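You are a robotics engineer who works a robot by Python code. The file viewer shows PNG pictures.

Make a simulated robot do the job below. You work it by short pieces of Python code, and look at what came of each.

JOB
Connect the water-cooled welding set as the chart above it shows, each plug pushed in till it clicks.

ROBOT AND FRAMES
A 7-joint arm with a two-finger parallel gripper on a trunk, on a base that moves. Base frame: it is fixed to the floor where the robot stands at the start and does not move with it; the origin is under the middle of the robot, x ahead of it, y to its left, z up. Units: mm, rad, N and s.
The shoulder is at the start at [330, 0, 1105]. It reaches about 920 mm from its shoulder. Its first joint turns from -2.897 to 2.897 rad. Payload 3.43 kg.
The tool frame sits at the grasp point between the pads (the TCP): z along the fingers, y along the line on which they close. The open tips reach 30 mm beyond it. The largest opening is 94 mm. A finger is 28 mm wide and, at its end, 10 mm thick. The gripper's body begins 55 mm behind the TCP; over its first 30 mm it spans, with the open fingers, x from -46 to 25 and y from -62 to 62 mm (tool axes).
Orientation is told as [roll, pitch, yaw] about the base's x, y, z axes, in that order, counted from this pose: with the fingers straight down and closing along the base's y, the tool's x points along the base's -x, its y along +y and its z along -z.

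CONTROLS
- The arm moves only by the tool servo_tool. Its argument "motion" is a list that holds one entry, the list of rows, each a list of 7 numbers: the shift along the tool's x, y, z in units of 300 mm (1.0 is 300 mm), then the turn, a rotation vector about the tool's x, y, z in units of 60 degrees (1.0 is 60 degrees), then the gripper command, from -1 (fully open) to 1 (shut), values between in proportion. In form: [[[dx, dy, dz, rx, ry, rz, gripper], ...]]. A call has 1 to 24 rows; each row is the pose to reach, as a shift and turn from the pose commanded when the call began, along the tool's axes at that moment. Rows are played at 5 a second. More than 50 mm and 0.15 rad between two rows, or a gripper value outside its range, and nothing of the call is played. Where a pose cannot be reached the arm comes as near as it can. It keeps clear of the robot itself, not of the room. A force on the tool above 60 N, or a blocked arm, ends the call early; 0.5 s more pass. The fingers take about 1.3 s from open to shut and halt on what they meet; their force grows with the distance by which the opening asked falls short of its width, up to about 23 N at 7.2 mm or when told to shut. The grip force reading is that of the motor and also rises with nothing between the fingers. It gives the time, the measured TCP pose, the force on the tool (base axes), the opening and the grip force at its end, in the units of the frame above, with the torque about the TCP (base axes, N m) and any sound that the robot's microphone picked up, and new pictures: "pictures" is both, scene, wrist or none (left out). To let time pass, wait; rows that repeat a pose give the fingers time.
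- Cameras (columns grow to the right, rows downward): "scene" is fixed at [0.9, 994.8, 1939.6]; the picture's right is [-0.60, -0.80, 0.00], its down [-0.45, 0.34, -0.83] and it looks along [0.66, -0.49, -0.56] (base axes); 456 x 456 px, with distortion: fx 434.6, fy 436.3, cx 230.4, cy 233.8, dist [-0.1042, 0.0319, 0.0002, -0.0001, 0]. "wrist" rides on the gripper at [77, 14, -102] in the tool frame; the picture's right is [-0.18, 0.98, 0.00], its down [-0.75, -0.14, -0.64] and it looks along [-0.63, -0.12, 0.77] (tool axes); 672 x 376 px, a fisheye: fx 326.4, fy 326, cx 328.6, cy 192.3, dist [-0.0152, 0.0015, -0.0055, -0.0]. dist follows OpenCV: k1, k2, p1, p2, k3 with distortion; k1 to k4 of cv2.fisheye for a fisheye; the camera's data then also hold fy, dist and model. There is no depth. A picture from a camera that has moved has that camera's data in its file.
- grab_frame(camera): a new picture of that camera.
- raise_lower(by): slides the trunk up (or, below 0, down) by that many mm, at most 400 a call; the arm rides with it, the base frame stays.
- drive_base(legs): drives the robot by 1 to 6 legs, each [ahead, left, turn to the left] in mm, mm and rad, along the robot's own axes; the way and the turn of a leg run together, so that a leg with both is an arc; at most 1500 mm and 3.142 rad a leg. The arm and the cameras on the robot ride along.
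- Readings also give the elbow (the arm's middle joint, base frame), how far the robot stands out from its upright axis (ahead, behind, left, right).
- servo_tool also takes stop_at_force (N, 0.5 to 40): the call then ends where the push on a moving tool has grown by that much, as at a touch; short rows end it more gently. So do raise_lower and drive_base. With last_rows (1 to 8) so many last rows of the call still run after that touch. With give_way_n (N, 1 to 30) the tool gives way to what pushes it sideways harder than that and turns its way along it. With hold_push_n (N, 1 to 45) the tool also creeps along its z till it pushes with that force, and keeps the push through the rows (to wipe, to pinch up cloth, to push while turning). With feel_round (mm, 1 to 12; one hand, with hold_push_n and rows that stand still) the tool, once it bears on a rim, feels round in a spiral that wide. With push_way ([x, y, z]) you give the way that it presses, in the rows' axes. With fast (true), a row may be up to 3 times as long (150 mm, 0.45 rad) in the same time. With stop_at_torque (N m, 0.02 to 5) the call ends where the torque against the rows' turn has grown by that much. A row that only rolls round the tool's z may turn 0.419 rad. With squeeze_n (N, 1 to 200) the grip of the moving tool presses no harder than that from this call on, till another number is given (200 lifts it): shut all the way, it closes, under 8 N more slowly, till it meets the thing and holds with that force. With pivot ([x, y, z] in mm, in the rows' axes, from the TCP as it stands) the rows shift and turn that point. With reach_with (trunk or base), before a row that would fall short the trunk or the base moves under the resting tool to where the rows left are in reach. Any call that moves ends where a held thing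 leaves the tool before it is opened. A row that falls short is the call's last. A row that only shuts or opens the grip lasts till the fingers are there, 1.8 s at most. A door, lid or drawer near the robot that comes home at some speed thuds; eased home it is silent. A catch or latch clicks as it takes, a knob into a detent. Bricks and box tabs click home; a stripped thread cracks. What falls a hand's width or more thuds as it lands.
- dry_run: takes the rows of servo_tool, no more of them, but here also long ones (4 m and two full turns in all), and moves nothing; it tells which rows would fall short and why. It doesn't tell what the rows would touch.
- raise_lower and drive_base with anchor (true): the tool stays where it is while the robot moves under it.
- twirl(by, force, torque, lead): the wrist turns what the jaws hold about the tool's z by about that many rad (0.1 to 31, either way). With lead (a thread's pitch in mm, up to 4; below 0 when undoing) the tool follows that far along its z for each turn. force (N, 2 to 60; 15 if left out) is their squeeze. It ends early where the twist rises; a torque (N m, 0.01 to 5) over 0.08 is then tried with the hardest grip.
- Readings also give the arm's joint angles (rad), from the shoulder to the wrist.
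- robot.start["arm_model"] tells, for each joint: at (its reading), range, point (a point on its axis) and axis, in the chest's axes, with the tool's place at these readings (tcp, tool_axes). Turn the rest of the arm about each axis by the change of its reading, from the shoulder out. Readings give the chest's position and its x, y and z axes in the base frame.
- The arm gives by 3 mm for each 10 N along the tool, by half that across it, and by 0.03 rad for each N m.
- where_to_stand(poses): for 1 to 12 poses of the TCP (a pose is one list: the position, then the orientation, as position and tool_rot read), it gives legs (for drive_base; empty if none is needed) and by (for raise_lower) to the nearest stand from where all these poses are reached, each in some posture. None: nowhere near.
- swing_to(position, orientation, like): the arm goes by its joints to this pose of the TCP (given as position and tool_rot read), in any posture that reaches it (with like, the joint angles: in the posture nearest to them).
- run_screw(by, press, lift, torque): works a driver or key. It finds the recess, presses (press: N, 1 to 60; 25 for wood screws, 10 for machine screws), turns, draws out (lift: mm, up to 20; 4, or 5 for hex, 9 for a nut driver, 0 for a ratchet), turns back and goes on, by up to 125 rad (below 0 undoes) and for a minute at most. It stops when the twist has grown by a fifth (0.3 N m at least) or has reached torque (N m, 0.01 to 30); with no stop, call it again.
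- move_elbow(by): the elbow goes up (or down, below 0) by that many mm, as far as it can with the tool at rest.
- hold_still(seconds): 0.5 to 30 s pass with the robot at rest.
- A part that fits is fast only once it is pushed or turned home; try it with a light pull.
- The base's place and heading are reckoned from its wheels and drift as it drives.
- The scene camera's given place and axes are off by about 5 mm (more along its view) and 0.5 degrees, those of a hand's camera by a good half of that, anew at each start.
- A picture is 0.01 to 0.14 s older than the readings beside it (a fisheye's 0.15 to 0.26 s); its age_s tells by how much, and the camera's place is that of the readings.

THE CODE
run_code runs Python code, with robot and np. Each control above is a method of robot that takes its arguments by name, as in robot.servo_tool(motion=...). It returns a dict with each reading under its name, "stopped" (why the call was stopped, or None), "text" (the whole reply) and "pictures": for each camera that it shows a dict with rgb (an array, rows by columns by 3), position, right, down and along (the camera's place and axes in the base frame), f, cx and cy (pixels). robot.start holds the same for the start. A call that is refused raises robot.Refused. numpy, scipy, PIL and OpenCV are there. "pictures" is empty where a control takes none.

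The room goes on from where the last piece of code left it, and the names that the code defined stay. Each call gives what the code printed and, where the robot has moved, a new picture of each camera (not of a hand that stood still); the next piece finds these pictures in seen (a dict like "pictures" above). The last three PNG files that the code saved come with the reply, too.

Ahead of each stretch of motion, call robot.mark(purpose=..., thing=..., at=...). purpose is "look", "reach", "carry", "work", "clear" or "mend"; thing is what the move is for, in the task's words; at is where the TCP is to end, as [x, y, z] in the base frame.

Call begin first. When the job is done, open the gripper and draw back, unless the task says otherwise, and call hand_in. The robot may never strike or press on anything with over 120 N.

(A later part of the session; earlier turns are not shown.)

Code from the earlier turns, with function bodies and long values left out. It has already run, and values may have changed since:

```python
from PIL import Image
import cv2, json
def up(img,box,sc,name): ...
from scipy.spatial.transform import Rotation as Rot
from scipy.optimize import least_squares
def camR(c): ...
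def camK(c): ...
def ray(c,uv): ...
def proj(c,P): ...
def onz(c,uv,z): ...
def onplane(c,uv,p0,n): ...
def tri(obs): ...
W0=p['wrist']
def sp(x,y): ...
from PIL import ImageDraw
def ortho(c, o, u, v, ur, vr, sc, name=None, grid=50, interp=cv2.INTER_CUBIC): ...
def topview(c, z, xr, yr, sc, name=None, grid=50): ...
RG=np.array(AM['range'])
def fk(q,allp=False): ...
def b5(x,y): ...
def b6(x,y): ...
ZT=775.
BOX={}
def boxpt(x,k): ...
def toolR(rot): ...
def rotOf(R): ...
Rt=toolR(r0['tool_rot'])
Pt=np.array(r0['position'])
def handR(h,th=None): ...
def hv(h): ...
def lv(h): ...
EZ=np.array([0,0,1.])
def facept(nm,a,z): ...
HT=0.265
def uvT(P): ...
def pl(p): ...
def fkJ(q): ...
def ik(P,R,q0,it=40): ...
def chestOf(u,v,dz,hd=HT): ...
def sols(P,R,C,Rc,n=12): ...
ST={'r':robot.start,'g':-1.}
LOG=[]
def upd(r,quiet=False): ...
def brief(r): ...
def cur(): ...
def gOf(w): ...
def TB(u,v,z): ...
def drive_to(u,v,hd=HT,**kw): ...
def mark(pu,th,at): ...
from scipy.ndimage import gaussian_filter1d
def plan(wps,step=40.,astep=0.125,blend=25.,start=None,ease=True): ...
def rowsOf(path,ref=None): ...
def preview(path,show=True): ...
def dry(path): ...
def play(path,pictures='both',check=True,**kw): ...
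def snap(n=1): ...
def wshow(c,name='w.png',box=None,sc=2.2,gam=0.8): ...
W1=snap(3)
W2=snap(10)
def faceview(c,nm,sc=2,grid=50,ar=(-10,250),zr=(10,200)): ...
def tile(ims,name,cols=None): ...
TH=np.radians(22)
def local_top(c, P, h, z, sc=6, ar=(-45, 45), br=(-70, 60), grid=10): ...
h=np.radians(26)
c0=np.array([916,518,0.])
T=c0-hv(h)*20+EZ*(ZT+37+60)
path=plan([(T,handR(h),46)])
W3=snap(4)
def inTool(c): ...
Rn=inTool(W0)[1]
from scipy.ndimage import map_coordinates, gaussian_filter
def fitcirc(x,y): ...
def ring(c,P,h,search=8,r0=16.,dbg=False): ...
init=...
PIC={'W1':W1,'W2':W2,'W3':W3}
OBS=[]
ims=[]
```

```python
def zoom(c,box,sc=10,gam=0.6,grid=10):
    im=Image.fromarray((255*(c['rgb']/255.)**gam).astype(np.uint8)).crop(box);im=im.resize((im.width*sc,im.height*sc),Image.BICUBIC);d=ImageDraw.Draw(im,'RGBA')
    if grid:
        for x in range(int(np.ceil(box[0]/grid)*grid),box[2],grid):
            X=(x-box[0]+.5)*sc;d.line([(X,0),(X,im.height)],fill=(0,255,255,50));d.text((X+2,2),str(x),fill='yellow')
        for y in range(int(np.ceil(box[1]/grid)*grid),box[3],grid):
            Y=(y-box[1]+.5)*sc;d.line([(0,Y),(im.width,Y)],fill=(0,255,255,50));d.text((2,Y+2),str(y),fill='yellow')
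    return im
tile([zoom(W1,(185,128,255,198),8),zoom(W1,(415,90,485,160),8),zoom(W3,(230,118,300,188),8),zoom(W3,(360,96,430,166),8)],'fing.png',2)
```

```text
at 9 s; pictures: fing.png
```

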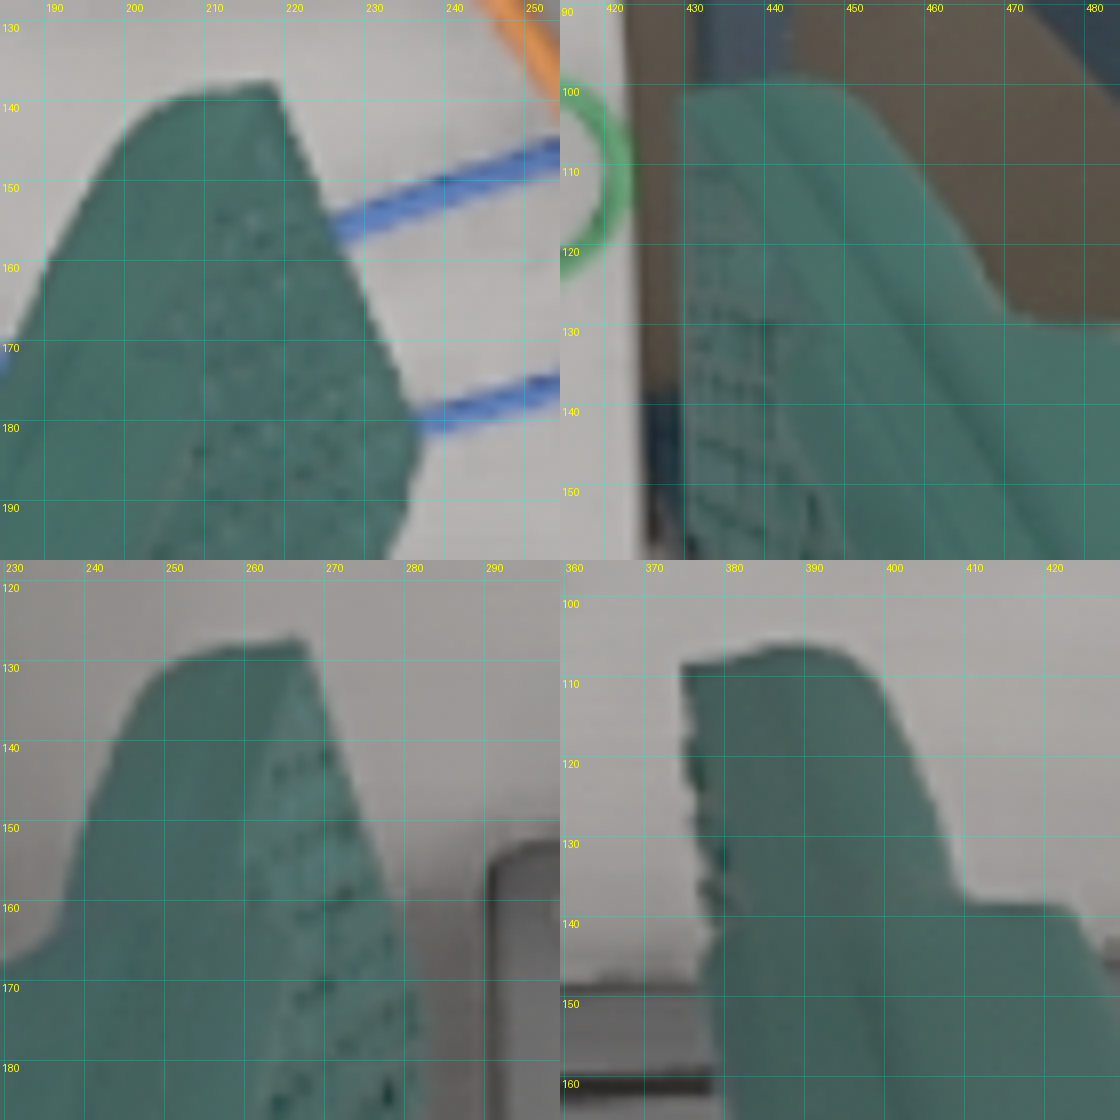

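```python
import warnings;warnings.filterwarnings('ignore')
_ring0=ring
def ring(c,*a,**k):
    c=dict(c);c['rgb']=np.maximum(c['rgb'],12);return _ring0(c,*a,**k)
init2={('W3','feeder','WATER IN'):(64,48,19.8),('W1','feeder','WATER IN'):(45,55,17),('W1','cooler','OUT'):(39,59,17),('W1','cooler','RETURN'):(142,59,17),
('W1','panel','EARTH'):(54,64,17),('W1','panel','ARGON'):(131,64,17),('W1','panel','CO2'):(210,63,17),('W1','panel','MIX OUT'):(53,157,17),('W1','panel','MIX A'):(131,156,17),('W1','panel','MIX B'):(209,156,17)}
for (pn,b,s),(a,z,r) in init2.items():
    o=ring(PIC[pn],facept(b,a,z),BOX[b][2],4,r)
    if o: print(pn,b,s,o['uv'],np.round(o['off'],1),'r %.2f n %d rms %.2f'%(o['r'],o['n'],o['rms']));OBS.append((pn,b,s,o['uv'],o['n']))
CN=np.array([77.,14.3,-102.3]);RN=Rot.from_matrix(np.array([inTool(c)[1] for c in (W0,W1,W2,W3)])).mean().as_matrix()
LAY={'cooler':{'OUT':(-1,0),'RETURN':(1,0),'SIGNAL':(0,1)},'feeder':{'WATER IN':(-1,0),'WATER OUT':(0,0),'POWER':(1,0),'GAS':(-1,1),'CONTROL':(1,1)},
'source':{'PLUS':(-1,0),'MINUS':(1,0),'COOLER':(-1,1),'FEEDER':(1,1)},'panel':{'EARTH':(-1,0),'ARGON':(0,0),'CO2':(1,0),'MIX OUT':(-1,1),'MIX A':(0,1),'MIX B':(1,1)}}
# per box: x,y,z of lower row's middle, heading, half pitch low, half pitch up, row gap
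BP={'cooler':np.r_[facept('cooler',93,57)[:3],BOX['cooler'][2],50,0,80],'feeder':np.r_[facept('feeder',120,55),BOX['feeder'][2],75,50,80],
'source':np.r_[facept('source',119,55),BOX['source'][2],60,60,80],'panel':np.r_[facept('panel',120,57),BOX['panel'][2],75,75,89]}
BP0={k:v.copy() for k,v in BP.items()}
def sock(b,s,bp=None):
    x=(bp or BP)[b];i,j=LAY[b][s];return x[:3]-lv(x[3])*i*(x[5] if j else x[4])+EZ*j*x[6]
FOBS=[(94.1,-1,0,(218.7,137.4)),(94.1,1,0,(429.3,101.0)),(45.5,-1,0,(267.6,127.0)),(45.5,1,0,(374.4,108.2)),(94.1,-1,1,(237.3,183)),(45.5,-1,1,(282.2,175))]
def mkcam(c,pos,Rm):
    d=dict(c);d['position']=pos;d['right'],d['down'],d['along']=Rm.T;return d
def calcam(c,m,e=None):
    Rm=camR(c);pos=np.array(c['position'],float)+Rm@m[:3];Rm=Rm@Rot.from_rotvec(m[3:6]).as_matrix()
    if e is not None: pos=pos+e[:3];Rm=Rot.from_rotvec(e[3:]).as_matrix()@Rm
    return mkcam(c,pos,Rm)
def toolcam(m): return calcam(mkcam(W0,CN,RN),m)
def BA(sp=0.4,sr=0.0008,verbose=True):
    pn=sorted(set(o[0] for o in OBS));bs=list(BP)
    def un(x): return x[:6],{b:x[6+7*i:13+7*i] for i,b in enumerate(bs)},x[34:39],{p:x[39+6*i:45+6*i] for i,p in enumerate(pn)}
    def f(x,det=False):
        m,bp,fg,E=un(x);cs={p:calcam(PIC[p],m,E[p]) for p in pn};res=[m[:3]/3,m[3:]/0.005];D=[]
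        for p in pn:
            ob=[o for o in OBS if o[0]==p];e=proj(cs[p],np.array([sock(o[1],o[2],bp) for o in ob]))-np.array([o[3] for o in ob])
            res.append((e/np.array([0.15 if o[4]>55 else 0.35 for o in ob])[:,None]).ravel());res+=[E[p][:3]/sp,E[p][3:]/sr];D+=[(p,o[2],ee) for o,ee in zip(ob,e)]
        tc=toolcam(m)
        for w,sg,k,uv in FOBS:
            e=proj(tc,[fg[0] if k==0 else fg[1],sg*(w/2+fg[3]),fg[2]+(fg[4] if k else 0)])-uv;res.append(e/(0.4 if k==0 else 0.8));D.append(('fing',w,e))
        res.append((fg-[14,-14,30,0,0])/[1.5,1.5,1.5,2,1.5])
        for b in bs: res.append((bp[b]-BP0[b])/[25,25,20,0.035,2,2,2])
        res.append([(bp['cooler'][2]-bp[b][2])/1.5 for b in bs[1:]])
        return D if det else np.concatenate(res)
    x0=np.r_[MC,np.concatenate([BP[b] for b in bs]),[14,-14,30,0,0],np.zeros(6*len(pn))]
    s=least_squares(f,x0,x_scale='jac',loss='soft_l1',f_scale=2.5);m,bp,fg,E=un(s.x)
    sd=np.sqrt(np.diag(np.linalg.pinv(s.jac.T@s.jac)))
    if verbose:
        print('cost',s.cost,'mount',m[:3],np.degrees(m[3:]),'sd',sd[:3],np.degrees(sd[3:6]),'finger',fg)
        for i,b in enumerate(bs): print(b,bp[b],'%.2f deg'%np.degrees(bp[b][3]),'sd',sd[6+7*i:9+7*i],'%.2f'%np.degrees(sd[9+7*i]))
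        print([(a,b,c.round(1).tolist()) for a,b,c in f(s.x,True) if np.abs(c).max()>0.35])
        print({p:np.r_[E[p][:3],np.degrees(E[p][3:])].round(2).tolist() for p in pn[-6:]})
    return m,bp,E
MC=np.zeros(6)
MC,BP,EP=BA()
print(toolcam(MC)['position'])
```

```text
W3 feeder WATER IN [ 53.39 112.1 ] [-0.3  0.1] r 19.68 n 70 rms 0.08
W1 feeder WATER IN [236.63 227.4 ] [ 1.1 -0.3] r 15.93 n 72 rms 0.39
W1 cooler OUT [365.49 253.04] [ 0.1 -2.4] r 15.12 n 72 rms 0.58
W1 cooler RETURN [320.64 259.02] [ 0.2 -2.5] r 14.86 n 72 rms 0.47
W1 panel EARTH [108.5  275.98] [-0.5 -0.6] r 15.40 n 72 rms 0.37
W1 panel ARGON [ 93.72 276.38] [0.8 0.3] r 15.33 n 72 rms 0.23
W1 panel CO2 [ 80.64 276.35] [-0.1  1. ] r 15.31 n 65 rms 0.17
W1 panel MIX OUT [ 97.66 300.2 ] [ 1.3 -1.4] r 15.28 n 69 rms 0.23
W1 panel MIX A [ 83.48 299.31] [-0.7 -0. ] r 15.19 n 72 rms 0.21
W1 panel MIX B [ 70.57 298.08] [-0.4 -0.7] r 15.24 n 70 rms 0.24
cost 27.97055382839244 mount [1.1  0.75 4.33] [0.01 0.23 0.18] sd [0.27 1.05 0.95] [0.08 0.07 0.07] finger [ 11.47 -15.1   27.26   1.    -1.14]
cooler [976.97 604.42 843.52   0.29  49.81  -0.    80.  ] 16.67 deg sd [1.13 0.64 1.27] 0.23
feeder [928.32 307.74 843.03   0.31  74.69  50.04  79.33] 17.56 deg sd [1.32 0.8  1.2 ] 0.19
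source [1107.86   98.39  843.03    0.23   59.71   60.2    79.39] 13.00 deg sd [4.99 4.11 1.87] 2.00
panel [1205.16 -146.26  842.2     0.28   75.6    74.66   89.74] 16.15 deg sd [2.24 2.22 1.66] 0.26
[('W1', 'WATER IN', [0.2, -0.5]), ('fing', 45.5, [0.6, 0.1])]
{'W1': [0.24, -0.24, -0.11, 0.01, -0.02, -0.05], 'W2': [-0.68, 0.31, 0.81, -0.04, -0.01, 0.03], 'W3': [0.37, -0.07, -0.64, -0.02, 0.02, 0.01]}
[ 73.5   14.76 -99.46]
at 9 s; pictures: none, as the robot has not moved
```

```python
def hole(c,P,h,rad=7.5):
    sc=4;a=np.arange(-10,10.01,1/sc);A,B=np.meshgrid(a,a);x0=y0=0
    for it in range(4):
        PP=P+(A[...,None]+x0)*(-lv(h))+(B[...,None]+y0)*(-EZ);uv=proj(c,PP.reshape(-1,3)).reshape(A.shape+(2,)).astype(np.float32)
        g=cv2.remap(c['rgb'].astype(np.float32),uv[...,0],uv[...,1],cv2.INTER_CUBIC)[...,0];m=np.hypot(A,B)<rad
        hi=np.percentile(g[m],85);lo=g[m].min();w=np.clip((0.7*hi+0.3*lo-g)/(0.4*(hi-lo)),0,1)*m
        x0+=(w*A).sum()/w.sum();y0+=(w*B).sum()/w.sum()
    Q=P-lv(h)*x0-EZ*y0;return dict(uv=proj(c,Q),off=(x0,-y0),Q=Q,r=np.sqrt(w.sum()/np.pi)/sc)
OBS=[o for o in OBS if not(o[0]=='W1' and o[1]=='cooler')]
for s,(a,z) in (('OUT',(39,59)),('RETURN',(142,59))):
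    o=hole(W1,facept('cooler',a,z),BOX['cooler'][2]);print(o);OBS.append(('W1','cooler',s,o['uv'],50))
MC,BP,EP=BA();print(toolcam(MC)['position'])
def CC(pn): return calcam(PIC[pn],MC,EP.get(pn))
def fview(c,b,sc=3,ar=(-125,125),zr=(-70,130),grid=25):
    x=BP[b];return ortho(c,x[:3],-lv(x[3]),-EZ,ar,(-zr[1],-zr[0]),sc,None,grid)
tile([fview(CC('W3'),'cooler',5,(-100,100),(-70,20),5),fview(CC('W2'),'cooler',5,(-100,100),(-70,20),5),fview(CC('W2'),'feeder',5,(-130,70),(-70,20),5)],'fronts.png',1)
tile([local_top(CC(n),c0,h,799,6,(-85,25),(-45,65)) for n in ('W1','W3')],'pl.png')
```

```text
{'uv': array([365.48, 253.82]), 'off': (np.float64(0.344053616196727), np.float64(-0.1294929036657819)), 'Q': array([975.96, 653.24, 833.87]), 'r': np.float32(3.613062)}
{'uv': array([320.54, 259.95]), 'off': (np.float64(0.3396026353007532), np.float64(0.21386417950862502)), 'Q': array([1006.05,  554.74,  834.21]), 'r': np.float32(3.55166)}
cost 19.297102228318288 mount [ 1.09 -0.05  4.96] [0.05 0.21 0.14] sd [0.27 1.05 0.92] [0.08 0.07 0.07] finger [ 11.81 -14.82  28.2    0.97  -1.07]
cooler [977.26 604.21 842.59   0.29  49.79   0.    80.  ] 16.72 deg sd [1.28 0.72 1.21] 0.24
feeder [927.58 308.49 842.81   0.31  74.39  49.81  78.99] 17.58 deg sd [1.3  0.81 1.12] 0.19
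source [1108.11   98.7   842.1     0.23   59.75   60.16   79.34] 13.01 deg sd [4.98 4.12 1.83] 2.00
panel [1203.86 -144.25  841.7     0.28   75.49   74.59   89.5 ] 16.22 deg sd [2.17 2.2  1.58] 0.26
[('W1', 'OUT', [-0.6, 0.0]), ('W1', 'RETURN', [-0.4, -0.1]), ('fing', 94.1, [-0.1, -0.4]), ('fing', 94.1, [-0.0, 0.4]), ('fing', 45.5, [0.6, 0.1])]
{'W1': [0.11, -0.04, -0.19, -0.0, 0.01, 0.01], 'W2': [-0.49, 0.32, 0.76, -0.03, -0.02, 0.03], 'W3': [0.36, -0.27, -0.49, 0.0, 0.0, -0.03]}
[ 73.7   14.79 -98.46]
at 9 s; pictures: fronts.png, pl.png
```

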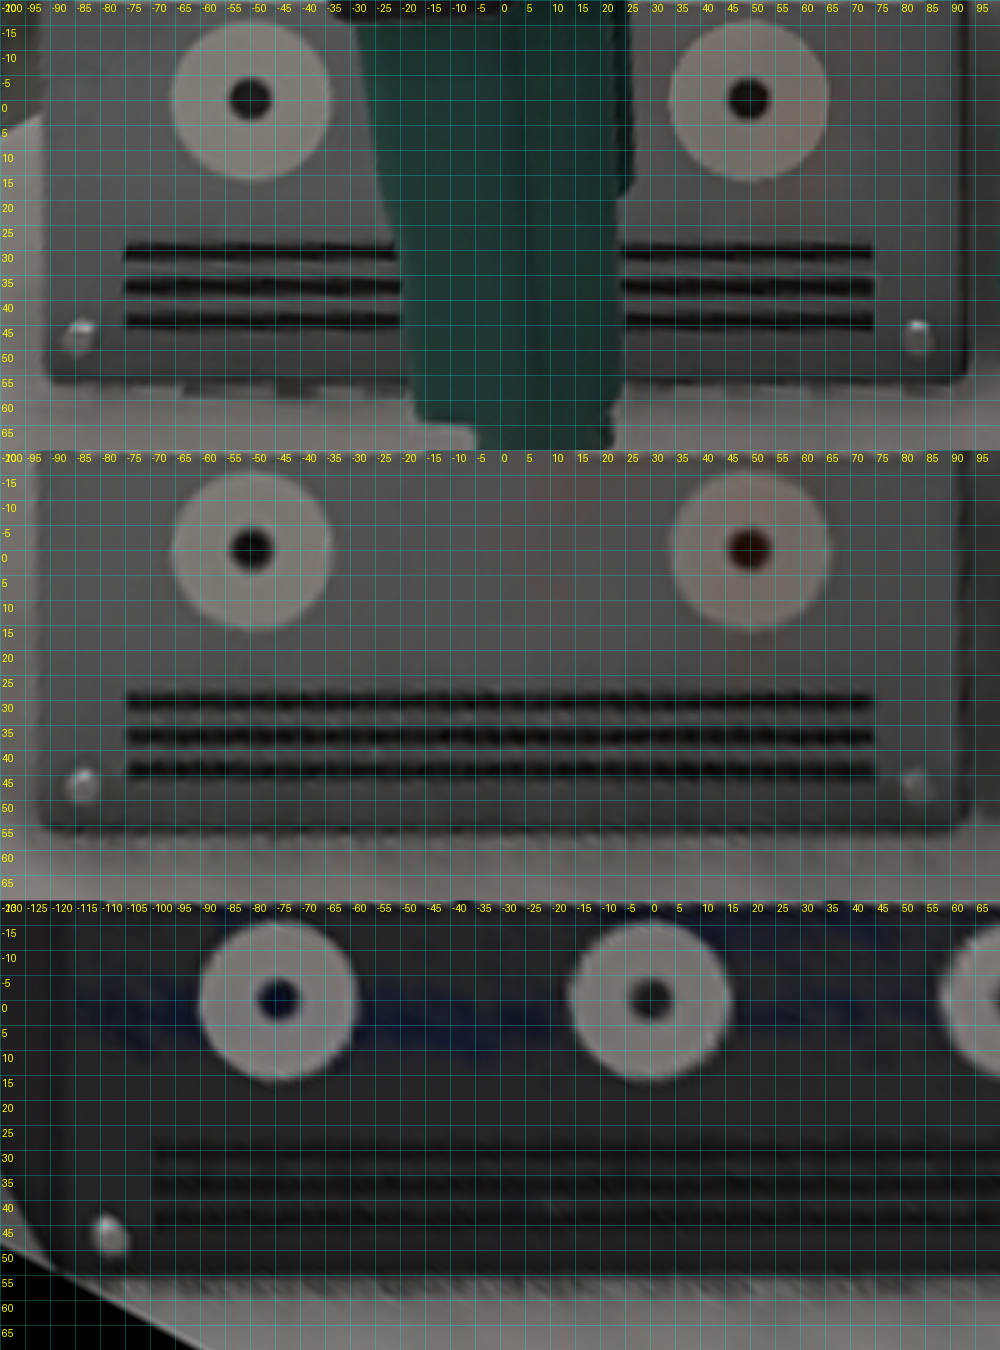

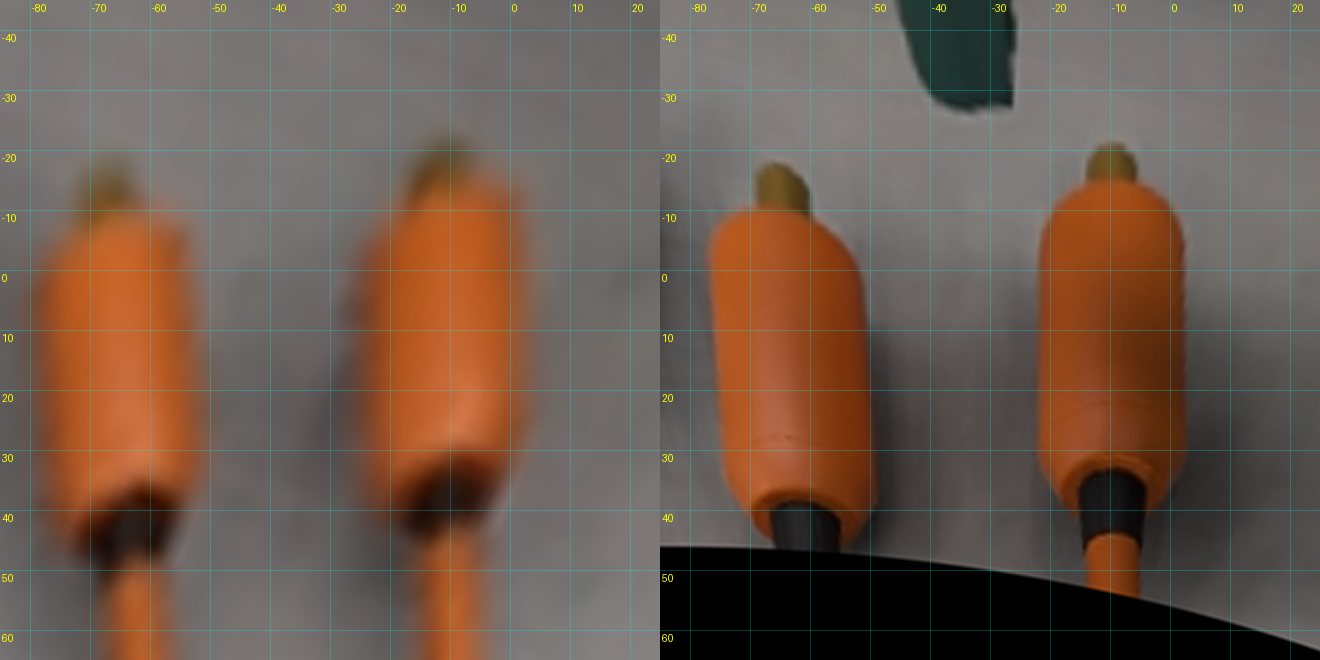

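```python
ZT=787.
def est():
    """TCP pose: mean of the reading and of what the last wrist picture's place gives"""
    P,R=cur();c=ST['wrist']
    if np.allclose(c['tcp'][0],P):
        R2=camR(c)@RN.T;P2=np.array(c['position'])-R2@CN
        return (P+P2)/2,Rot.from_matrix(np.array([R,R2])).mean().as_matrix()
    return P,R
def run(path,ref=None,pictures='both',check=True,**kw):
    ref=ref or est()
    if check:
        idx=np.unique(np.linspace(0,len(path)-1,min(24,len(path))).round().astype(int))
        t=robot.dry_run(motion=[rowsOf([path[i] for i in idx],ref)])['text']
        if 'every row is in reach' not in t: print('DRY:',t);raise RuntimeError('not in reach')
    n=len(path);k=int(np.ceil(n/24));sz=int(np.ceil(n/k))
    for i in range(0,n,sz):
        ch=path[i:i+sz];last=i+sz>=n;a=dict(kw)
        if last and pictures: a['pictures']=pictures
        r=robot.servo_tool(motion=[rowsOf(ch,ref)],**a);ST['g']=ch[-1][2];upd(r,quiet=not(last or r['stopped']))
        if r['stopped']: ST['cmd']=None;return r
        ref=(ch[-1][0],ch[-1][1]);ST['cmd']=ref
    return r
PLUG={'orange':dict(r=12,L=42,pin=12,rp=4.1)}
def graspPose(Sh,h,r,back=28,clr=None,th=None):
    th=TH if th is None else th
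    clr=(2.0 if r<9 else 4.0) if clr is None else clr
    T=np.r_[Sh[:2],0]-hv(h)*back+EZ*(ZT+clr+30*np.cos(th)+14*np.sin(th));return T,handR(h,th)
h=np.radians(26);Sh=c0+hv(h)*5+lv(h)*9.8;Sh[2]=ZT+12
T,R=graspPose(Sh,h,12);print(T)
ref=est()
path=plan([(T+EZ*22-hv(h)*3,R,None),(T,R,None)],step=25,blend=15,start=ref);path+=[(T,R,1.0)]
mark('reach','orange lead, first plug',T)
r=run(path,ref)
W4=snap(4);wshow(W4);PIC['W4']=W4
print(est()[0]-T)
```

```text
[891.03 516.73 824.06]
t=11.6 pos=[892.3, 516.4, 824.3] rot=[-0.001, -0.387, 0.451] F=[0.1, -0.5, 0.5] T=[-0.04, 0.03, 0.02] w=23.5 gf=22.8 stop=None
   q=[-1.723, 0.824, 1.524, 1.639, -0.81, -1.267, -0.045] elbow=[505.9, 385.5, 1015.6] chest=[582.6, 122.4, 1264.4] {"joints allow a turn about the tool's z of": [3.316, -3.491]}
[ 0.47 -0.1  -0.02]
at 12 s; pictures: scene, wrist, w.png
```

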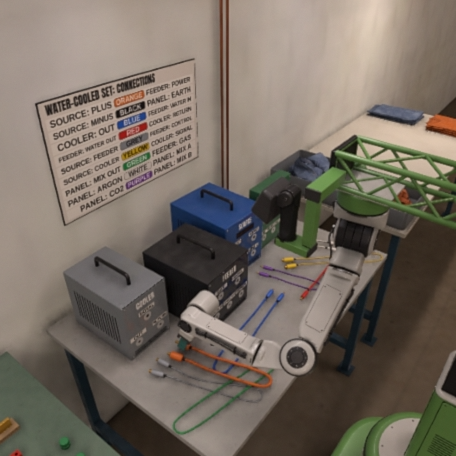

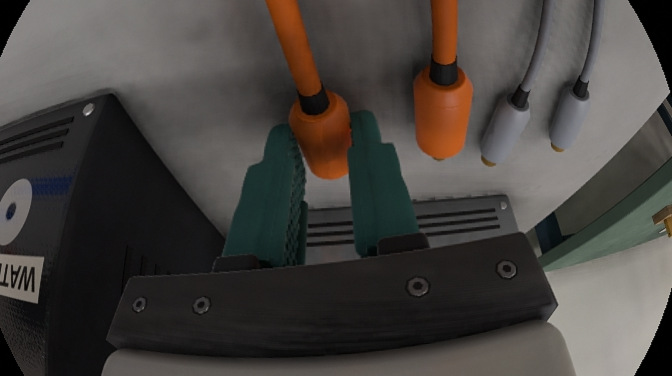

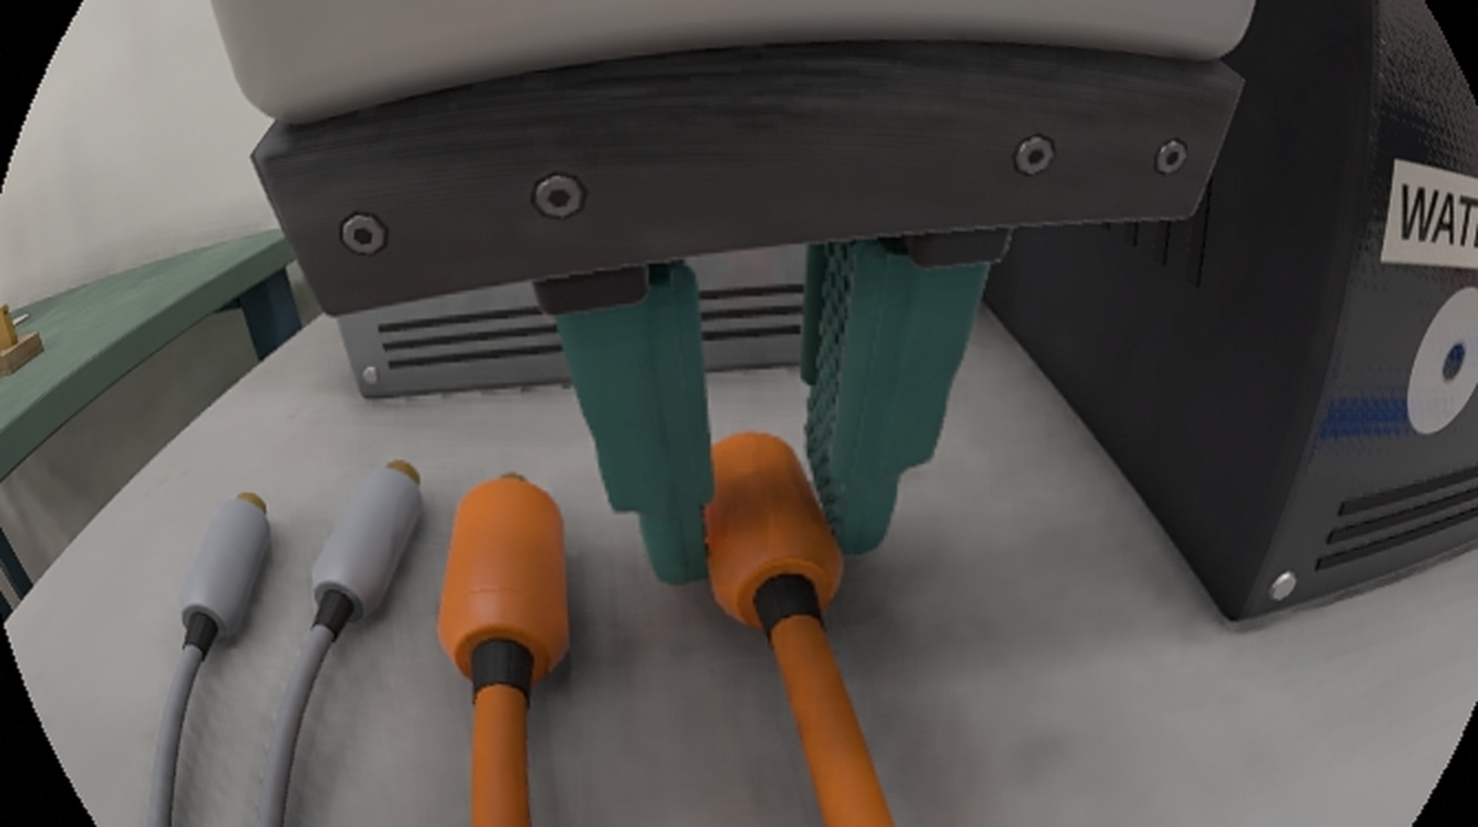

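```python
DIM={'cooler':(186,295,240),'feeder':(238,298,233),'source':(238,300,263),'panel':(240,55,296)}
def sdBox(P,c,Rb,hs):
    q=np.abs((P-c)@Rb)-hs;return np.linalg.norm(np.maximum(q,0),axis=-1)+np.minimum(q.max(-1),0)
def obstacles():
    O={}
    for b,(w,d,H) in DIM.items():
        x=BP[b];Rb=np.c_[hv(x[3]),lv(x[3]),EZ];c=np.r_[x[:2],ZT]+hv(x[3])*d/2
        O[b]=(c+EZ*H/2,Rb,np.array([d/2,w/2,H/2]))
        if b!='panel':O[b+' handle']=(c+EZ*(H+20),Rb,np.array([85,8,22.]))
    O['bench']=(TB(1040,-75,ZT-15),np.c_[hv(HT),lv(HT),EZ],np.array([420,610,15.]))
    return O
def body(q,C,Rc):
    P,R,pts,axs=fk(q,True);pts=pts@Rc.T+C;axs=axs@Rc.T;P=Rc@P+C;R=Rc@R
    seg=lambda a,b,n:a+np.linspace(0,1,n)[:,None]*(b-a)
    fe=pts[5]-axs[5]*64.7;e0=pts[4]-axs[4]*105
    tl=lambda L:P+np.array(L,float)@R.T
    return {'upper':(seg(pts[1],pts[3],8),58),'elbow':(pts[3][None],66),'fore':(seg(e0,fe,12),44),'wrist':(seg(fe,pts[5]+axs[5]*8,4),46),'hand':(seg(pts[5],P-R[:,2]*105,4),44),
     'rail':(tl([[x,y,z] for x in(-40,-10,19) for y in(-52,0,52) for z in(-61,-85)]),6),'cam':(tl([[77+a,14+b,-102-c] for a,c in((0,0),(10,14)) for b in(-18,0,18)]),20)}
def check(path,q=None,C=None,Rc=None,show=True):
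    r=ST['r'];C=np.array(r['chest position']) if C is None else C;Rc=np.array(r['chest axes']).T if Rc is None else Rc;q=np.array(r['joint angles']) if q is None else q
    O=obstacles();best={};mg=(9,0,0)
    for i,(P,R,g) in enumerate(path):
        q2,pts=ik(Rc.T@(P-C),Rc.T@R,q)
        if q2 is None:
            if show:print('own IK fails at row',i,P,q)
            return None,-99,-1
        q=q2;m=np.minimum(q-RG[:,0],RG[:,1]-q)
        if m.min()<mg[0]:mg=(m.min(),int(m.argmin())+1,i)
        for pn,(X,rad) in body(q,C,Rc).items():
            for on,o in O.items():
                d=sdBox(X,*o).min()-rad
                if d<best.get(pn,(999,))[0]:best[pn]=(d,on,i)
    if show: print('rows',len(path),'end q',q,'margin %.2f (j%d row %d)'%mg,'elbow',(Rc@pts[3]+C).round(),'\n  ',{k:'%.0f %s @%d'%v for k,v in best.items() if v[0]<70})
    return q,min(v[0] for v in best.values()),mg[0]
# in-hand model: shoulder centre and axis in the tool frame
def setHold(Sh,h,kind):
    P,R=est();d=R.T@hv(h);d[1]=0;d/=np.linalg.norm(d);s=R.T@(Sh-P);s[1]=0
    ST['hold']=dict(s=s,d=d,kind=kind);print(ST['hold'])
setHold(Sh,h,'orange')
def plugPose(tipP,h,roll=0.,pitch=0.):
    """tool pose that puts the held pin's tip at tipP along heading h; roll>0 leans the hand to the right"""
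    H=ST['hold'];d=H['d'];y=np.array([0,1.,0]);y=y-d*(y@d);y/=np.linalg.norm(y);Ft=np.c_[d,y,np.cross(d,y)]
    Fw=Rot.from_euler('z',h).as_matrix()@Rot.from_euler('y',-pitch).as_matrix()@Rot.from_euler('x',roll).as_matrix()
    R=Fw@Ft.T;return tipP-R@(H['s']+d*PLUG[H['kind']]['pin']),R
S=sock('source','PLUS');hs=BP['source'][3];print(S,uvT(S),uvT(BP['feeder'][:3]))
P,R=ST['cmd']
for roll in(0,0.3,0.45):
    Tp,Rp=plugPose(S-hv(hs)*45-lv(hs)*45+EZ*12,hs,roll);Ti,Ri=plugPose(S+hv(hs)*12,hs,roll);Tq,Rq=plugPose(S-hv(hs)*15,hs,roll)
    path=plan([(P+EZ*45-hv(h)*20,R,None),(TB(865,170,905),handR(HT),None),(TB(865,-110,905),handR(HT),None),(Tp,Rp,None),(Tq,Rq,None),(Ti,Ri,None)],step=32,blend=40,start=(P,R))
    check(path);print(dry(path))
```

```text
{'s': array([-16.18,   0.  ,  33.59]), 'd': array([-0.93,  0.  ,  0.38]), 'kind': 'orange'}
[1094.66  156.91  842.1 ] [1097.55 -135.27] [975.99  54.78]
rows 23 end q [-1.9  -0.42  1.74  2.02  0.31 -1.69  0.37] margin 0.01 (j4 row 13) elbow [702.  15. 928.] 
   {'upper': '49 bench @18', 'elbow': '41 bench @18', 'fore': '-14 feeder @22', 'wrist': '-16 feeder @22', 'hand': '23 source @22', 'rail': '7 source @22', 'cam': '19 feeder @22'}
every row is in reach
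own IK fails at row 16 [923.72 107.81 894.89] [-1.6   0.34  1.97  2.49 -0.13 -2.   -0.49]
every row is in reach
own IK fails at row 15 [893.95 113.89 899.64] [-1.71  0.45  2.03  2.55 -0.24 -1.96 -0.56]
every row is in reach
at 12 s; pictures: scene, wrist
```

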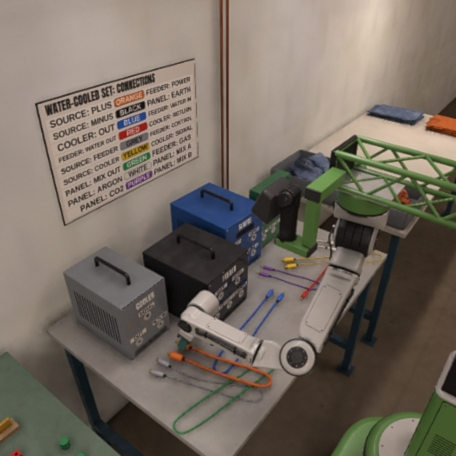

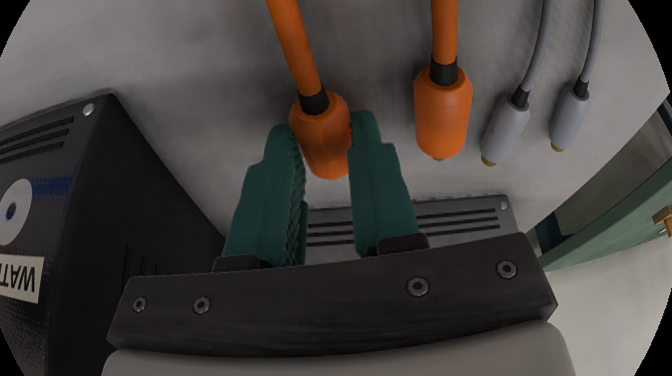

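```python
q_now=np.array(ST['r']['joint angles']);C_now=np.array(ST['r']['chest position']);Rc_now=np.array(ST['r']['chest axes']).T
print(uvT(C_now),C_now[2])
P,R=ST['cmd']
for du,dv,dz in[(-90,0,60),(-90,0,110),(-110,0,90),(-110,-80,90),(-110,-160,90),(-110,-160,130),(-110,-260,90)]:
  for roll in(0.35,):
    sh=TB(du,dv,dz);P1=P+sh;C1=C_now+sh
    Tp,Rp=plugPose(S-hv(hs)*45-lv(hs)*45+EZ*12,hs,roll);Ti,Ri=plugPose(S+hv(hs)*12,hs,roll);Tq,Rq=plugPose(S-hv(hs)*15,hs,roll)
    path=plan([(TB(875,min(170,uvT(P1)[1]-20),905),handR(HT),None),(TB(875,-120,900),handR(HT),None),(Tp,Rp,None),(Tq,Rq,None),(Ti,Ri,None)],step=32,blend=40,start=(P1,R))
    print((du,dv,dz),roll);check(path,q_now,C1,Rc_now)
```

```text
[594.32 -34.46] 1264.4
(-90, 0, 60) 0.35
rows 21 end q [-0.37  0.67  1.02  1.39 -0.07 -1.6  -0.48] margin 0.23 (j6 row 15) elbow [ 712.  220. 1046.] 
   {'fore': '19 feeder @20', 'wrist': '35 source @20', 'hand': '23 source @20', 'rail': '8 source @20', 'cam': '50 feeder @20'}
(-90, 0, 110) 0.35
rows 21 end q [-2.09 -0.63  1.79  1.44  0.83 -1.12  0.33] margin 0.40 (j6 row 13) elbow [ 682.  -34. 1080.] 
   {'fore': '45 feeder @20', 'wrist': '43 feeder @20', 'hand': '23 source @20', 'rail': '7 source @20', 'cam': '50 feeder @20'}
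(-110, 0, 90) 0.35
rows 20 end q [-0.3   0.7   0.99  1.22 -0.08 -1.48 -0.5 ] margin 0.33 (j6 row 14) elbow [ 707.  205. 1084.] 
   {'fore': '29 feeder @19', 'wrist': '34 source @19', 'hand': '23 source @19', 'rail': '7 source @19', 'cam': '50 feeder @19'}
(-110, -80, 90) 0.35
rows 18 end q [-0.54  0.7   1.12  1.3  -0.15 -1.44 -0.42] margin 0.39 (j6 row 13) elbow [ 695.  176. 1082.] 
   {'fore': '35 feeder @17', 'wrist': '38 source @17', 'hand': '23 source @17', 'rail': '7 source @17', 'cam': '50 feeder @17'}
(-110, -160, 90) 0.35
rows 16 end q [-0.74  0.75  1.24  1.32 -0.24 -1.36 -0.34] margin 0.48 (j6 row 11) elbow [ 687.  142. 1091.] 
   {'fore': '41 feeder @15', 'wrist': '42 source @15', 'hand': '23 source @15', 'rail': '7 source @15', 'cam': '50 feeder @15'}
(-110, -160, 130) 0.35
rows 16 end q [-0.69  0.69  1.17  1.21 -0.17 -1.26 -0.31] margin 0.57 (j6 row 11) elbow [ 687.  122. 1117.] 
   {'fore': '45 source @15', 'wrist': '43 source @15', 'hand': '23 source @15', 'rail': '7 source @15', 'cam': '50 feeder @15'}
(-110, -260, 90) 0.35
rows 13 end q [-0.91  0.83  1.32  1.25 -0.37 -1.23 -0.22] margin 0.62 (j6 row 8) elbow [ 682.   88. 1110.] 
   {'fore': '49 feeder @12', 'wrist': '48 source @12', 'hand': '23 source @12', 'rail': '7 source @12', 'cam': '50 feeder @12'}
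at 12 s; pictures: none, as the robot has not moved
```

```python
Tp,Rp=plugPose(S-hv(hs)*60-lv(hs)*45+EZ*20,hs,0.38)
mark('carry','orange lead, first plug',Tp)
upd(robot.raise_lower(by=80))
r=upd(robot.drive_base(legs=[[-85.,-30.,0.]]));ST['cmd']=None
print(r['robot x, y, heading'])
W5=snap(4);wshow(W5);PIC['W5']=W5
```

```text
t=13.2 pos=[891.2, 516.7, 904.1] rot=[-0.001, -0.387, 0.451] F=[-0.2, -0.6, -0.6] T=[0.0, -0.04, 0.03] w=23.5 gf=23.0 stop=None
   q=[-1.721, 0.826, 1.525, 1.637, -0.81, -1.264, -0.047] elbow=[504.0, 387.9, 1093.3] chest=[584.3, 121.5, 1345.2] 
t=14.5 pos=[817.8, 465.3, 904.3] rot=[0.004, -0.38, 0.451] F=[0.5, 0.4, -0.9] T=[0.02, -0.08, 0.02] w=23.5 gf=22.8 stop=None
   q=[-1.716, 0.829, 1.524, 1.635, -0.808, -1.271, -0.051] elbow=[433.0, 337.9, 1098.1] chest=[509.2, 68.9, 1345.2] 
[187.4, -19.4, 0.272]
at 15 s; pictures: scene, wrist, w.png
```

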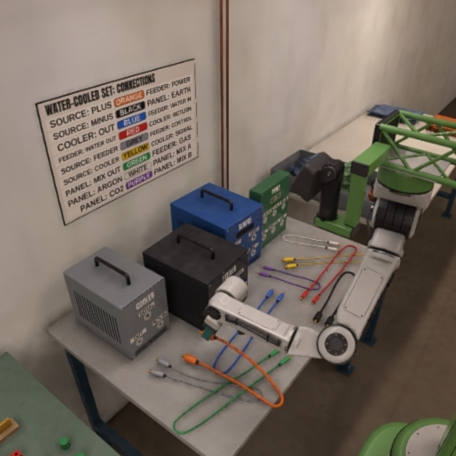

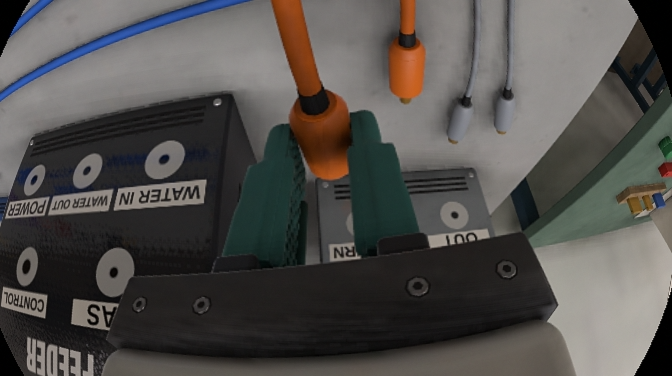

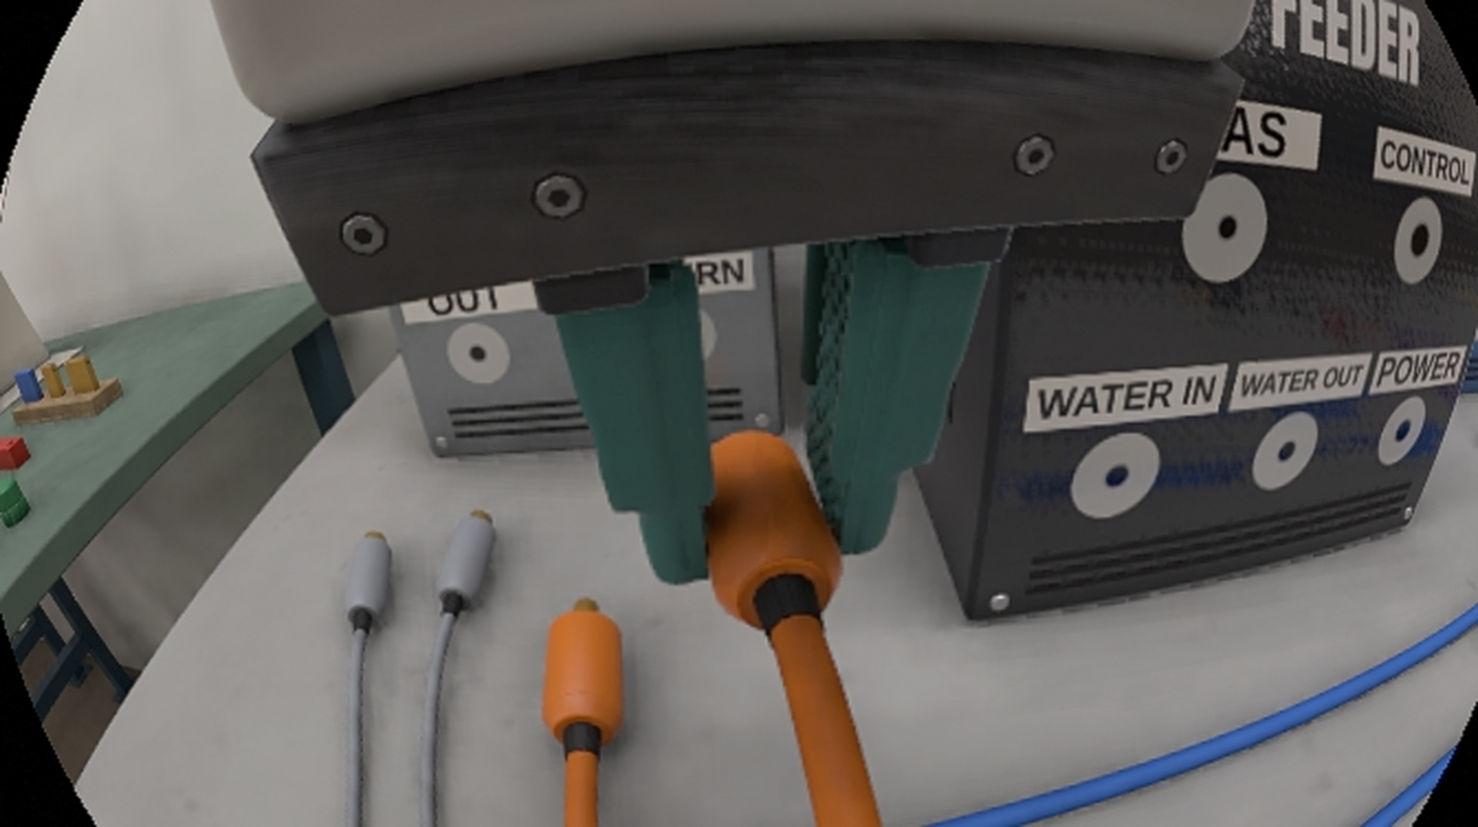

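```python
BODYM=np.zeros((376,672),np.uint8)
cv2.fillPoly(BODYM,[np.array([(102,376),(104,335),(120,274),(220,269),(330,259),(440,244),(526,229),(560,300),(556,322),(585,376)])],1)
yy,xx=np.mgrid[:376,:672];BODYM[np.hypot(xx-328.6,yy-192.3)>352]=1;BODYM[:2]=1;BODYM[-2:]=1;BODYM[:,:2]=1;BODYM[:,-2:]=1
def ring2(c,P,h,search=4,r0=16.,dbg=False):
    sc=4;E=r0+search+7;a=np.arange(-E,E,1/sc);A,B=np.meshgrid(a,a)
    PP=P+A[...,None]*(-lv(h))+B[...,None]*(-EZ);uv=proj(c,PP.reshape(-1,3)).reshape(A.shape+(2,)).astype(np.float32)
    im=np.clip(cv2.remap(c['rgb'].astype(np.float32),uv[...,0],uv[...,1],cv2.INTER_CUBIC),0,255)
    bad=cv2.remap(BODYM,uv[...,0],uv[...,1],cv2.INTER_NEAREST,borderValue=1).astype(float)
    px=max(1/np.linalg.norm(proj(c,P+lv(h))-proj(c,P)),1/np.linalg.norm(proj(c,P+EZ)-proj(c,P)))
    if px>2.6: return None
    g=im[...,0]**1.5/16;an=np.linspace(0,2*np.pi,72,endpoint=False);cs,sn=np.cos(an),np.sin(an)
    S=lambda x,y,G=g:map_coordinates(G,[(y+E)*sc,(x+E)*sc],order=1,mode='nearest')
    mx=im.max(-1);grey=((mx-im.min(-1))<0.24*mx)&(im[...,0]>0.9*im[...,1])&(mx>70)&(bad==0);gf=grey.astype(float)
    cand=np.arange(-search,search+.1,1.);CX,CY=np.meshgrid(cand,cand);dw=max(1.5,1.5*px)
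    xi,yi,xo,yo=CX[...,None]+(r0-dw)*cs,CY[...,None]+(r0-dw)*sn,CX[...,None]+(r0+dw)*cs,CY[...,None]+(r0+dw)*sn
    sco=(np.clip(S(xi,yi)-S(xo,yo),-5,15)*S(xi,yi,gf)*(1-S(xo,yo,bad))).mean(-1);i=np.unravel_index(sco.argmax(),sco.shape);x0,y0,r=CX[i],CY[i],r0
    hw=max(2.0,2*px)
    for it in range(3):
        rr=np.arange(r-hw,r+hw,0.1);pr=S(x0+rr[None]*cs[:,None],y0+rr[None]*sn[:,None])
        gr=-np.gradient(gaussian_filter1d(pr,3,axis=1,mode='nearest'),axis=1);gr=np.clip(gr,0,None)**3+1e-12
        re=(gr*rr).sum(1)/gr.sum(1);st=pr[:,:5].mean(1)-pr[:,-5:].mean(1)
        col=lambda d:np.array([S(x0+(r+d)*cs,y0+(r+d)*sn,im[...,k]) for k in range(3)]).T
        out=col(hw);teal=(out[:,1]>1.3*out[:,0])&(out[:,2]>0.78*out[:,1])&(out[:,2]<1.08*out[:,1])
        ok=(st>4)&(S(x0+(r-hw)*cs,y0+(r-hw)*sn,gf)>0.5)&(S(x0+(r+hw)*cs,y0+(r+hw)*sn,bad)<0.1)&~teal
        if ok.sum()<14: return None
        x,y=x0+re*cs,y0+re*sn;k=ok.copy();rb=r0-0.1*px
        for j in range(4):
            if ok.sum()>58:
                M=np.c_[cs,sn,np.ones(72),np.cos(2*an),np.sin(2*an)];co=np.linalg.lstsq(M[k],re[k],rcond=None)[0];e=re-M@co;r1=co[2]
            else:
                M=np.c_[cs,sn];co=np.linalg.lstsq(M[k],re[k]-rb,rcond=None)[0];e=re-rb-M@co;r1=rb
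            k=ok&(np.abs(e)<max(0.25,2.2*1.48*np.median(np.abs(e[ok]))))
        x0,y0,r=x0+co[0],y0+co[1],r1
    rms=float(np.sqrt(np.mean(e[k]**2)))
    if rms>0.12+0.2*px or abs(r-r0)>1.6 or k.sum()<18: return None
    Q=P-lv(h)*x0-EZ*y0;o=dict(uv=proj(c,Q),off=(x0,-y0),r=r,n=int(k.sum()),rms=rms,Q=Q,px=px)
    if dbg:
        I=Image.fromarray(np.clip(im*1.3,0,255).astype(np.uint8));d=ImageDraw.Draw(I)
        for xx,yy,kk in zip(x,y,k): d.point([((xx+E)*sc,(yy+E)*sc)],fill='red' if kk else 'blue')
        d.line([((x0+E)*sc-6,(y0+E)*sc),((x0+E)*sc+6,(y0+E)*sc)],fill='red');d.line([((x0+E)*sc,(y0+E)*sc-6),((x0+E)*sc,(y0+E)*sc+6)],fill='red');o['im']=I
    return o
STAND={'W1':0,'W2':0,'W3':0,'W4':0,'W5':1};ST['stand']=1;SO={0:np.zeros(3),1:np.zeros(3)};PIV=TB(1000,0,0)
def standcam(c,so):
    Rz=Rot.from_euler('z',so[2]).as_matrix();return mkcam(c,Rz@(c['position']-PIV)+PIV+np.r_[so[:2],0],Rz@camR(c))
def CC(pn):
    c=calcam(PIC[pn],MC,EP.get(pn));return standcam(c,SO[STAND[pn]]) if STAND[pn]!=ST['stand'] else c
DONE=set()
def observe(pn,search=4,minn=24,boxes=None,show='rings.png'):
    global OBS
    OBS=[o for o in OBS if o[0]!=pn];c=CC(pn);ims=[];O=obstacles()
    for b in boxes or LAY:
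        for s in LAY[b]:
            P=sock(b,s);uv=proj(c,P);d=P-c['position']
            if (b,s) in DONE or not(8<uv[0]<664 and 5<uv[1]<371) or d@c['along']<0 or np.linalg.norm(d)>620: continue
            X=c['position']+np.linspace(0,0.97,40)[:,None]*d
            if min(sdBox(X,*O[k]).min() for k in DIM if k!=b)<4: continue
            o=ring2(c,P,BP[b][3],search,dbg=True)
            if o and o['n']>=minn:
                OBS.append((pn,b,s,o['uv'],o['n']));ImageDraw.Draw(o['im']).text((2,2),s,fill='yellow');ims.append(o['im'].resize((200,200)))
                print('  ',b,s,'off',np.round(o['off'],1),'r %.2f n %d rms %.2f'%(o['r'],o['n'],o['rms']))
    if ims and show: tile(ims,show,min(6,len(ims)))
def BA(sp=0.6,sr=0.001,verbose=True):
    global MC,BP,EP,SO,FG
    pn=[p for p in PIC if any(o[0]==p for o in OBS)];bs=list(BP);ns=ST['stand'];byp={p:[o for o in OBS if o[0]==p] for p in pn}
    base={p:(np.array(PIC[p]['position'],float),camR(PIC[p])) for p in pn}
    o1=39+3*ns
    def un(x): return x[:6],{b:x[6+7*i:13+7*i] for i,b in enumerate(bs)},x[34:39],{**{k:x[39+3*k:42+3*k] for k in range(ns)},ns:np.zeros(3)},{p:x[o1+6*i:o1+6+6*i] for i,p in enumerate(pn)}
    K=W0['dist']
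    def pj(pos,Rm,X):
        q=(X-pos)@Rm;r=np.hypot(q[:,0],q[:,1]);th=np.arctan2(r,q[:,2]);s=th*(1+K[0]*th**2+K[1]*th**4+K[2]*th**6+K[3]*th**8)/r
        return np.c_[W0['f']*q[:,0]*s+W0['cx'],W0['fy']*q[:,1]*s+W0['cy']]
    rv=lambda v:cv2.Rodrigues(np.array(v,float))[0]
    def f(x,det=False):
        m,bp,fg,so,E=un(x);res=[m[:3]/3,m[3:]/0.005];D=[];Rmm=rv(m[3:]);SP={(b,s):sock(b,s,bp) for b in LAY for s in LAY[b]}
        for p in pn:
            pos,Rm=base[p];pos=pos+Rm@m[:3]+E[p][:3];Rm=rv(E[p][3:])@Rm@Rmm;s_=so[STAND[p]];Rz=rv([0,0,s_[2]]);pos=Rz@(pos-PIV)+PIV+np.r_[s_[:2],0];Rm=Rz@Rm
            ob=byp[p];e=pj(pos,Rm,np.array([SP[o[1],o[2]] for o in ob]))-np.array([o[3] for o in ob])
            res.append((e/np.array([0.15 if o[4]>55 else 0.3 if o[4]>32 else 0.5 for o in ob])[:,None]).ravel());res+=[E[p][:3]/sp,E[p][3:]/sr]
            if det:D+=[(p,o[2],ee) for o,ee in zip(ob,e)]
        e=pj(CN+RN@m[:3],RN@Rmm,np.array([[fg[0] if k==0 else fg[1],sg*(w/2+fg[3]),fg[2]+(fg[4] if k else 0)] for w,sg,k,uv in FOBS]))-np.array([a[3] for a in FOBS])
        res.append((e/np.array([0.4 if a[2]==0 else 0.8 for a in FOBS])[:,None]).ravel())
        res.append((fg-[14,-14,30,0,0])/[2,2,2,2,1.5])
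        for b in bs: res.append((bp[b]-BP0[b])/[40,40,20,0.035,1,1,1])
        res.append([(bp['cooler'][2]-bp[b][2])/0.7 for b in bs[1:]])
        for k in range(ns): res.append((so[k]-so[k+1])/[8,8,0.008])
        return D if det else np.concatenate(res)
    x0=np.r_[MC,np.concatenate([BP[b] for b in bs]),FG,np.concatenate([SO.get(k,np.zeros(3)) for k in range(ns)]),np.concatenate([EP.get(p,np.zeros(6)) for p in pn])]
    s=least_squares(f,x0,x_scale='jac',loss='soft_l1',f_scale=2.5,max_nfev=12,ftol=1e-4);MC,BP,FG,SO,EP=un(s.x)
    if verbose:
        sd=np.sqrt(np.diag(np.linalg.pinv(s.jac.T@s.jac)))
        print('cost %.1f'%s.cost,'mount',MC[:3],np.degrees(MC[3:]),'sd',sd[:3],'finger',FG,'last stand',SO[ns-1]*[1,1,57.3])
        for i,b in enumerate(bs): print('  ',b,BP[b],'%.2f deg'%np.degrees(BP[b][3]),'sd',sd[6+7*i:9+7*i],'%.2f'%np.degrees(sd[9+7*i]))
        print('  ',[(a,b,c.round(1).tolist()) for a,b,c in f(s.x,True) if np.abs(c).max()>0.45],{p:np.r_[EP[p][:3],np.degrees(EP[p][3:])].round(2).tolist() for p in pn[-2:]})
FG=np.array([12,-14.5,28.5,1,-1.])
observe('W5',8);BA();observe('W5',3);BA()
```

```text
cooler OUT off [0.6 0.3] r 15.96 n 72 rms 0.15
   feeder WATER IN off [0.1 0.8] r 15.77 n 71 rms 0.08
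   feeder WATER OUT off [0.  0.8] r 15.74 n 71 rms 0.08
   feeder POWER off [0.1 0.7] r 15.70 n 69 rms 0.10
   feeder GAS off [-0.1  1. ] r 15.92 n 55 rms 0.10
   feeder CONTROL off [-0.3  1. ] r 15.76 n 71 rms 0.08
cost 17.3 mount [1.11 0.23 4.76] [0.01 0.21 0.18] sd [0.31 1.22 1.19] finger [ 11.63 -15.    27.84   0.98  -1.05] last stand [ 0.46 -0.02 -0.03]
   cooler [978.91 604.68 842.77   0.29  49.99   0.    80.  ] 16.68 deg sd [1.43 0.98 1.41] 0.23
   feeder [928.59 307.97 843.     0.3   74.63  49.87  79.45] 17.47 deg sd [1.42 0.93 1.37] 0.15
   source [1108.74   97.82  842.63    0.23   59.82   60.17   79.54] 13.05 deg sd [3.51 2.55 1.55] 2.00
   panel [1202.84 -143.7   842.79    0.28   75.35   74.55   89.38] 16.18 deg sd [2.28 2.15 1.54] 0.25
   [] {'W3': [0.65, -0.31, -0.44, -0.01, -0.0, -0.02], 'W5': [0.01, -0.01, -0.31, 0.04, -0.01, 0.0]}
   cooler OUT off [ 0. -0.] r 16.05 n 72 rms 0.15
   feeder WATER IN off [0. 0.] r 15.84 n 71 rms 0.08
   feeder WATER OUT off [ 0. -0.] r 15.79 n 71 rms 0.08
   feeder POWER off [ 0.1 -0.1] r 15.74 n 69 rms 0.10
   feeder GAS off [-0.   0.1] r 15.92 n 55 rms 0.05
   feeder CONTROL off [-0.1  0. ] r 15.82 n 71 rms 0.08
cost 17.1 mount [1.1  0.24 4.75] [0.02 0.21 0.18] sd [0.31 1.22 1.19] finger [ 11.64 -14.99  27.83   0.98  -1.05] last stand [ 0.47 -0.02 -0.03]
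   cooler [978.89 604.68 842.76   0.29  49.99   0.    80.  ] 16.68 deg sd [1.43 0.98 1.41] 0.22
   feeder [928.6  307.95 843.     0.31  74.64  49.87  79.46] 17.48 deg sd [1.42 0.93 1.37] 0.15
   source [1108.73   97.83  842.63    0.23   59.82   60.17   79.54] 13.05 deg sd [3.51 2.55 1.55] 2.00
   panel [1202.84 -143.69  842.78    0.28   75.35   74.54   89.38] 16.18 deg sd [2.28 2.15 1.54] 0.25
   [] {'W3': [0.64, -0.31, -0.45, -0.01, -0.0, -0.02], 'W5': [0.01, -0.01, -0.31, 0.04, -0.01, 0.0]}
at 15 s; pictures: rings.png
```

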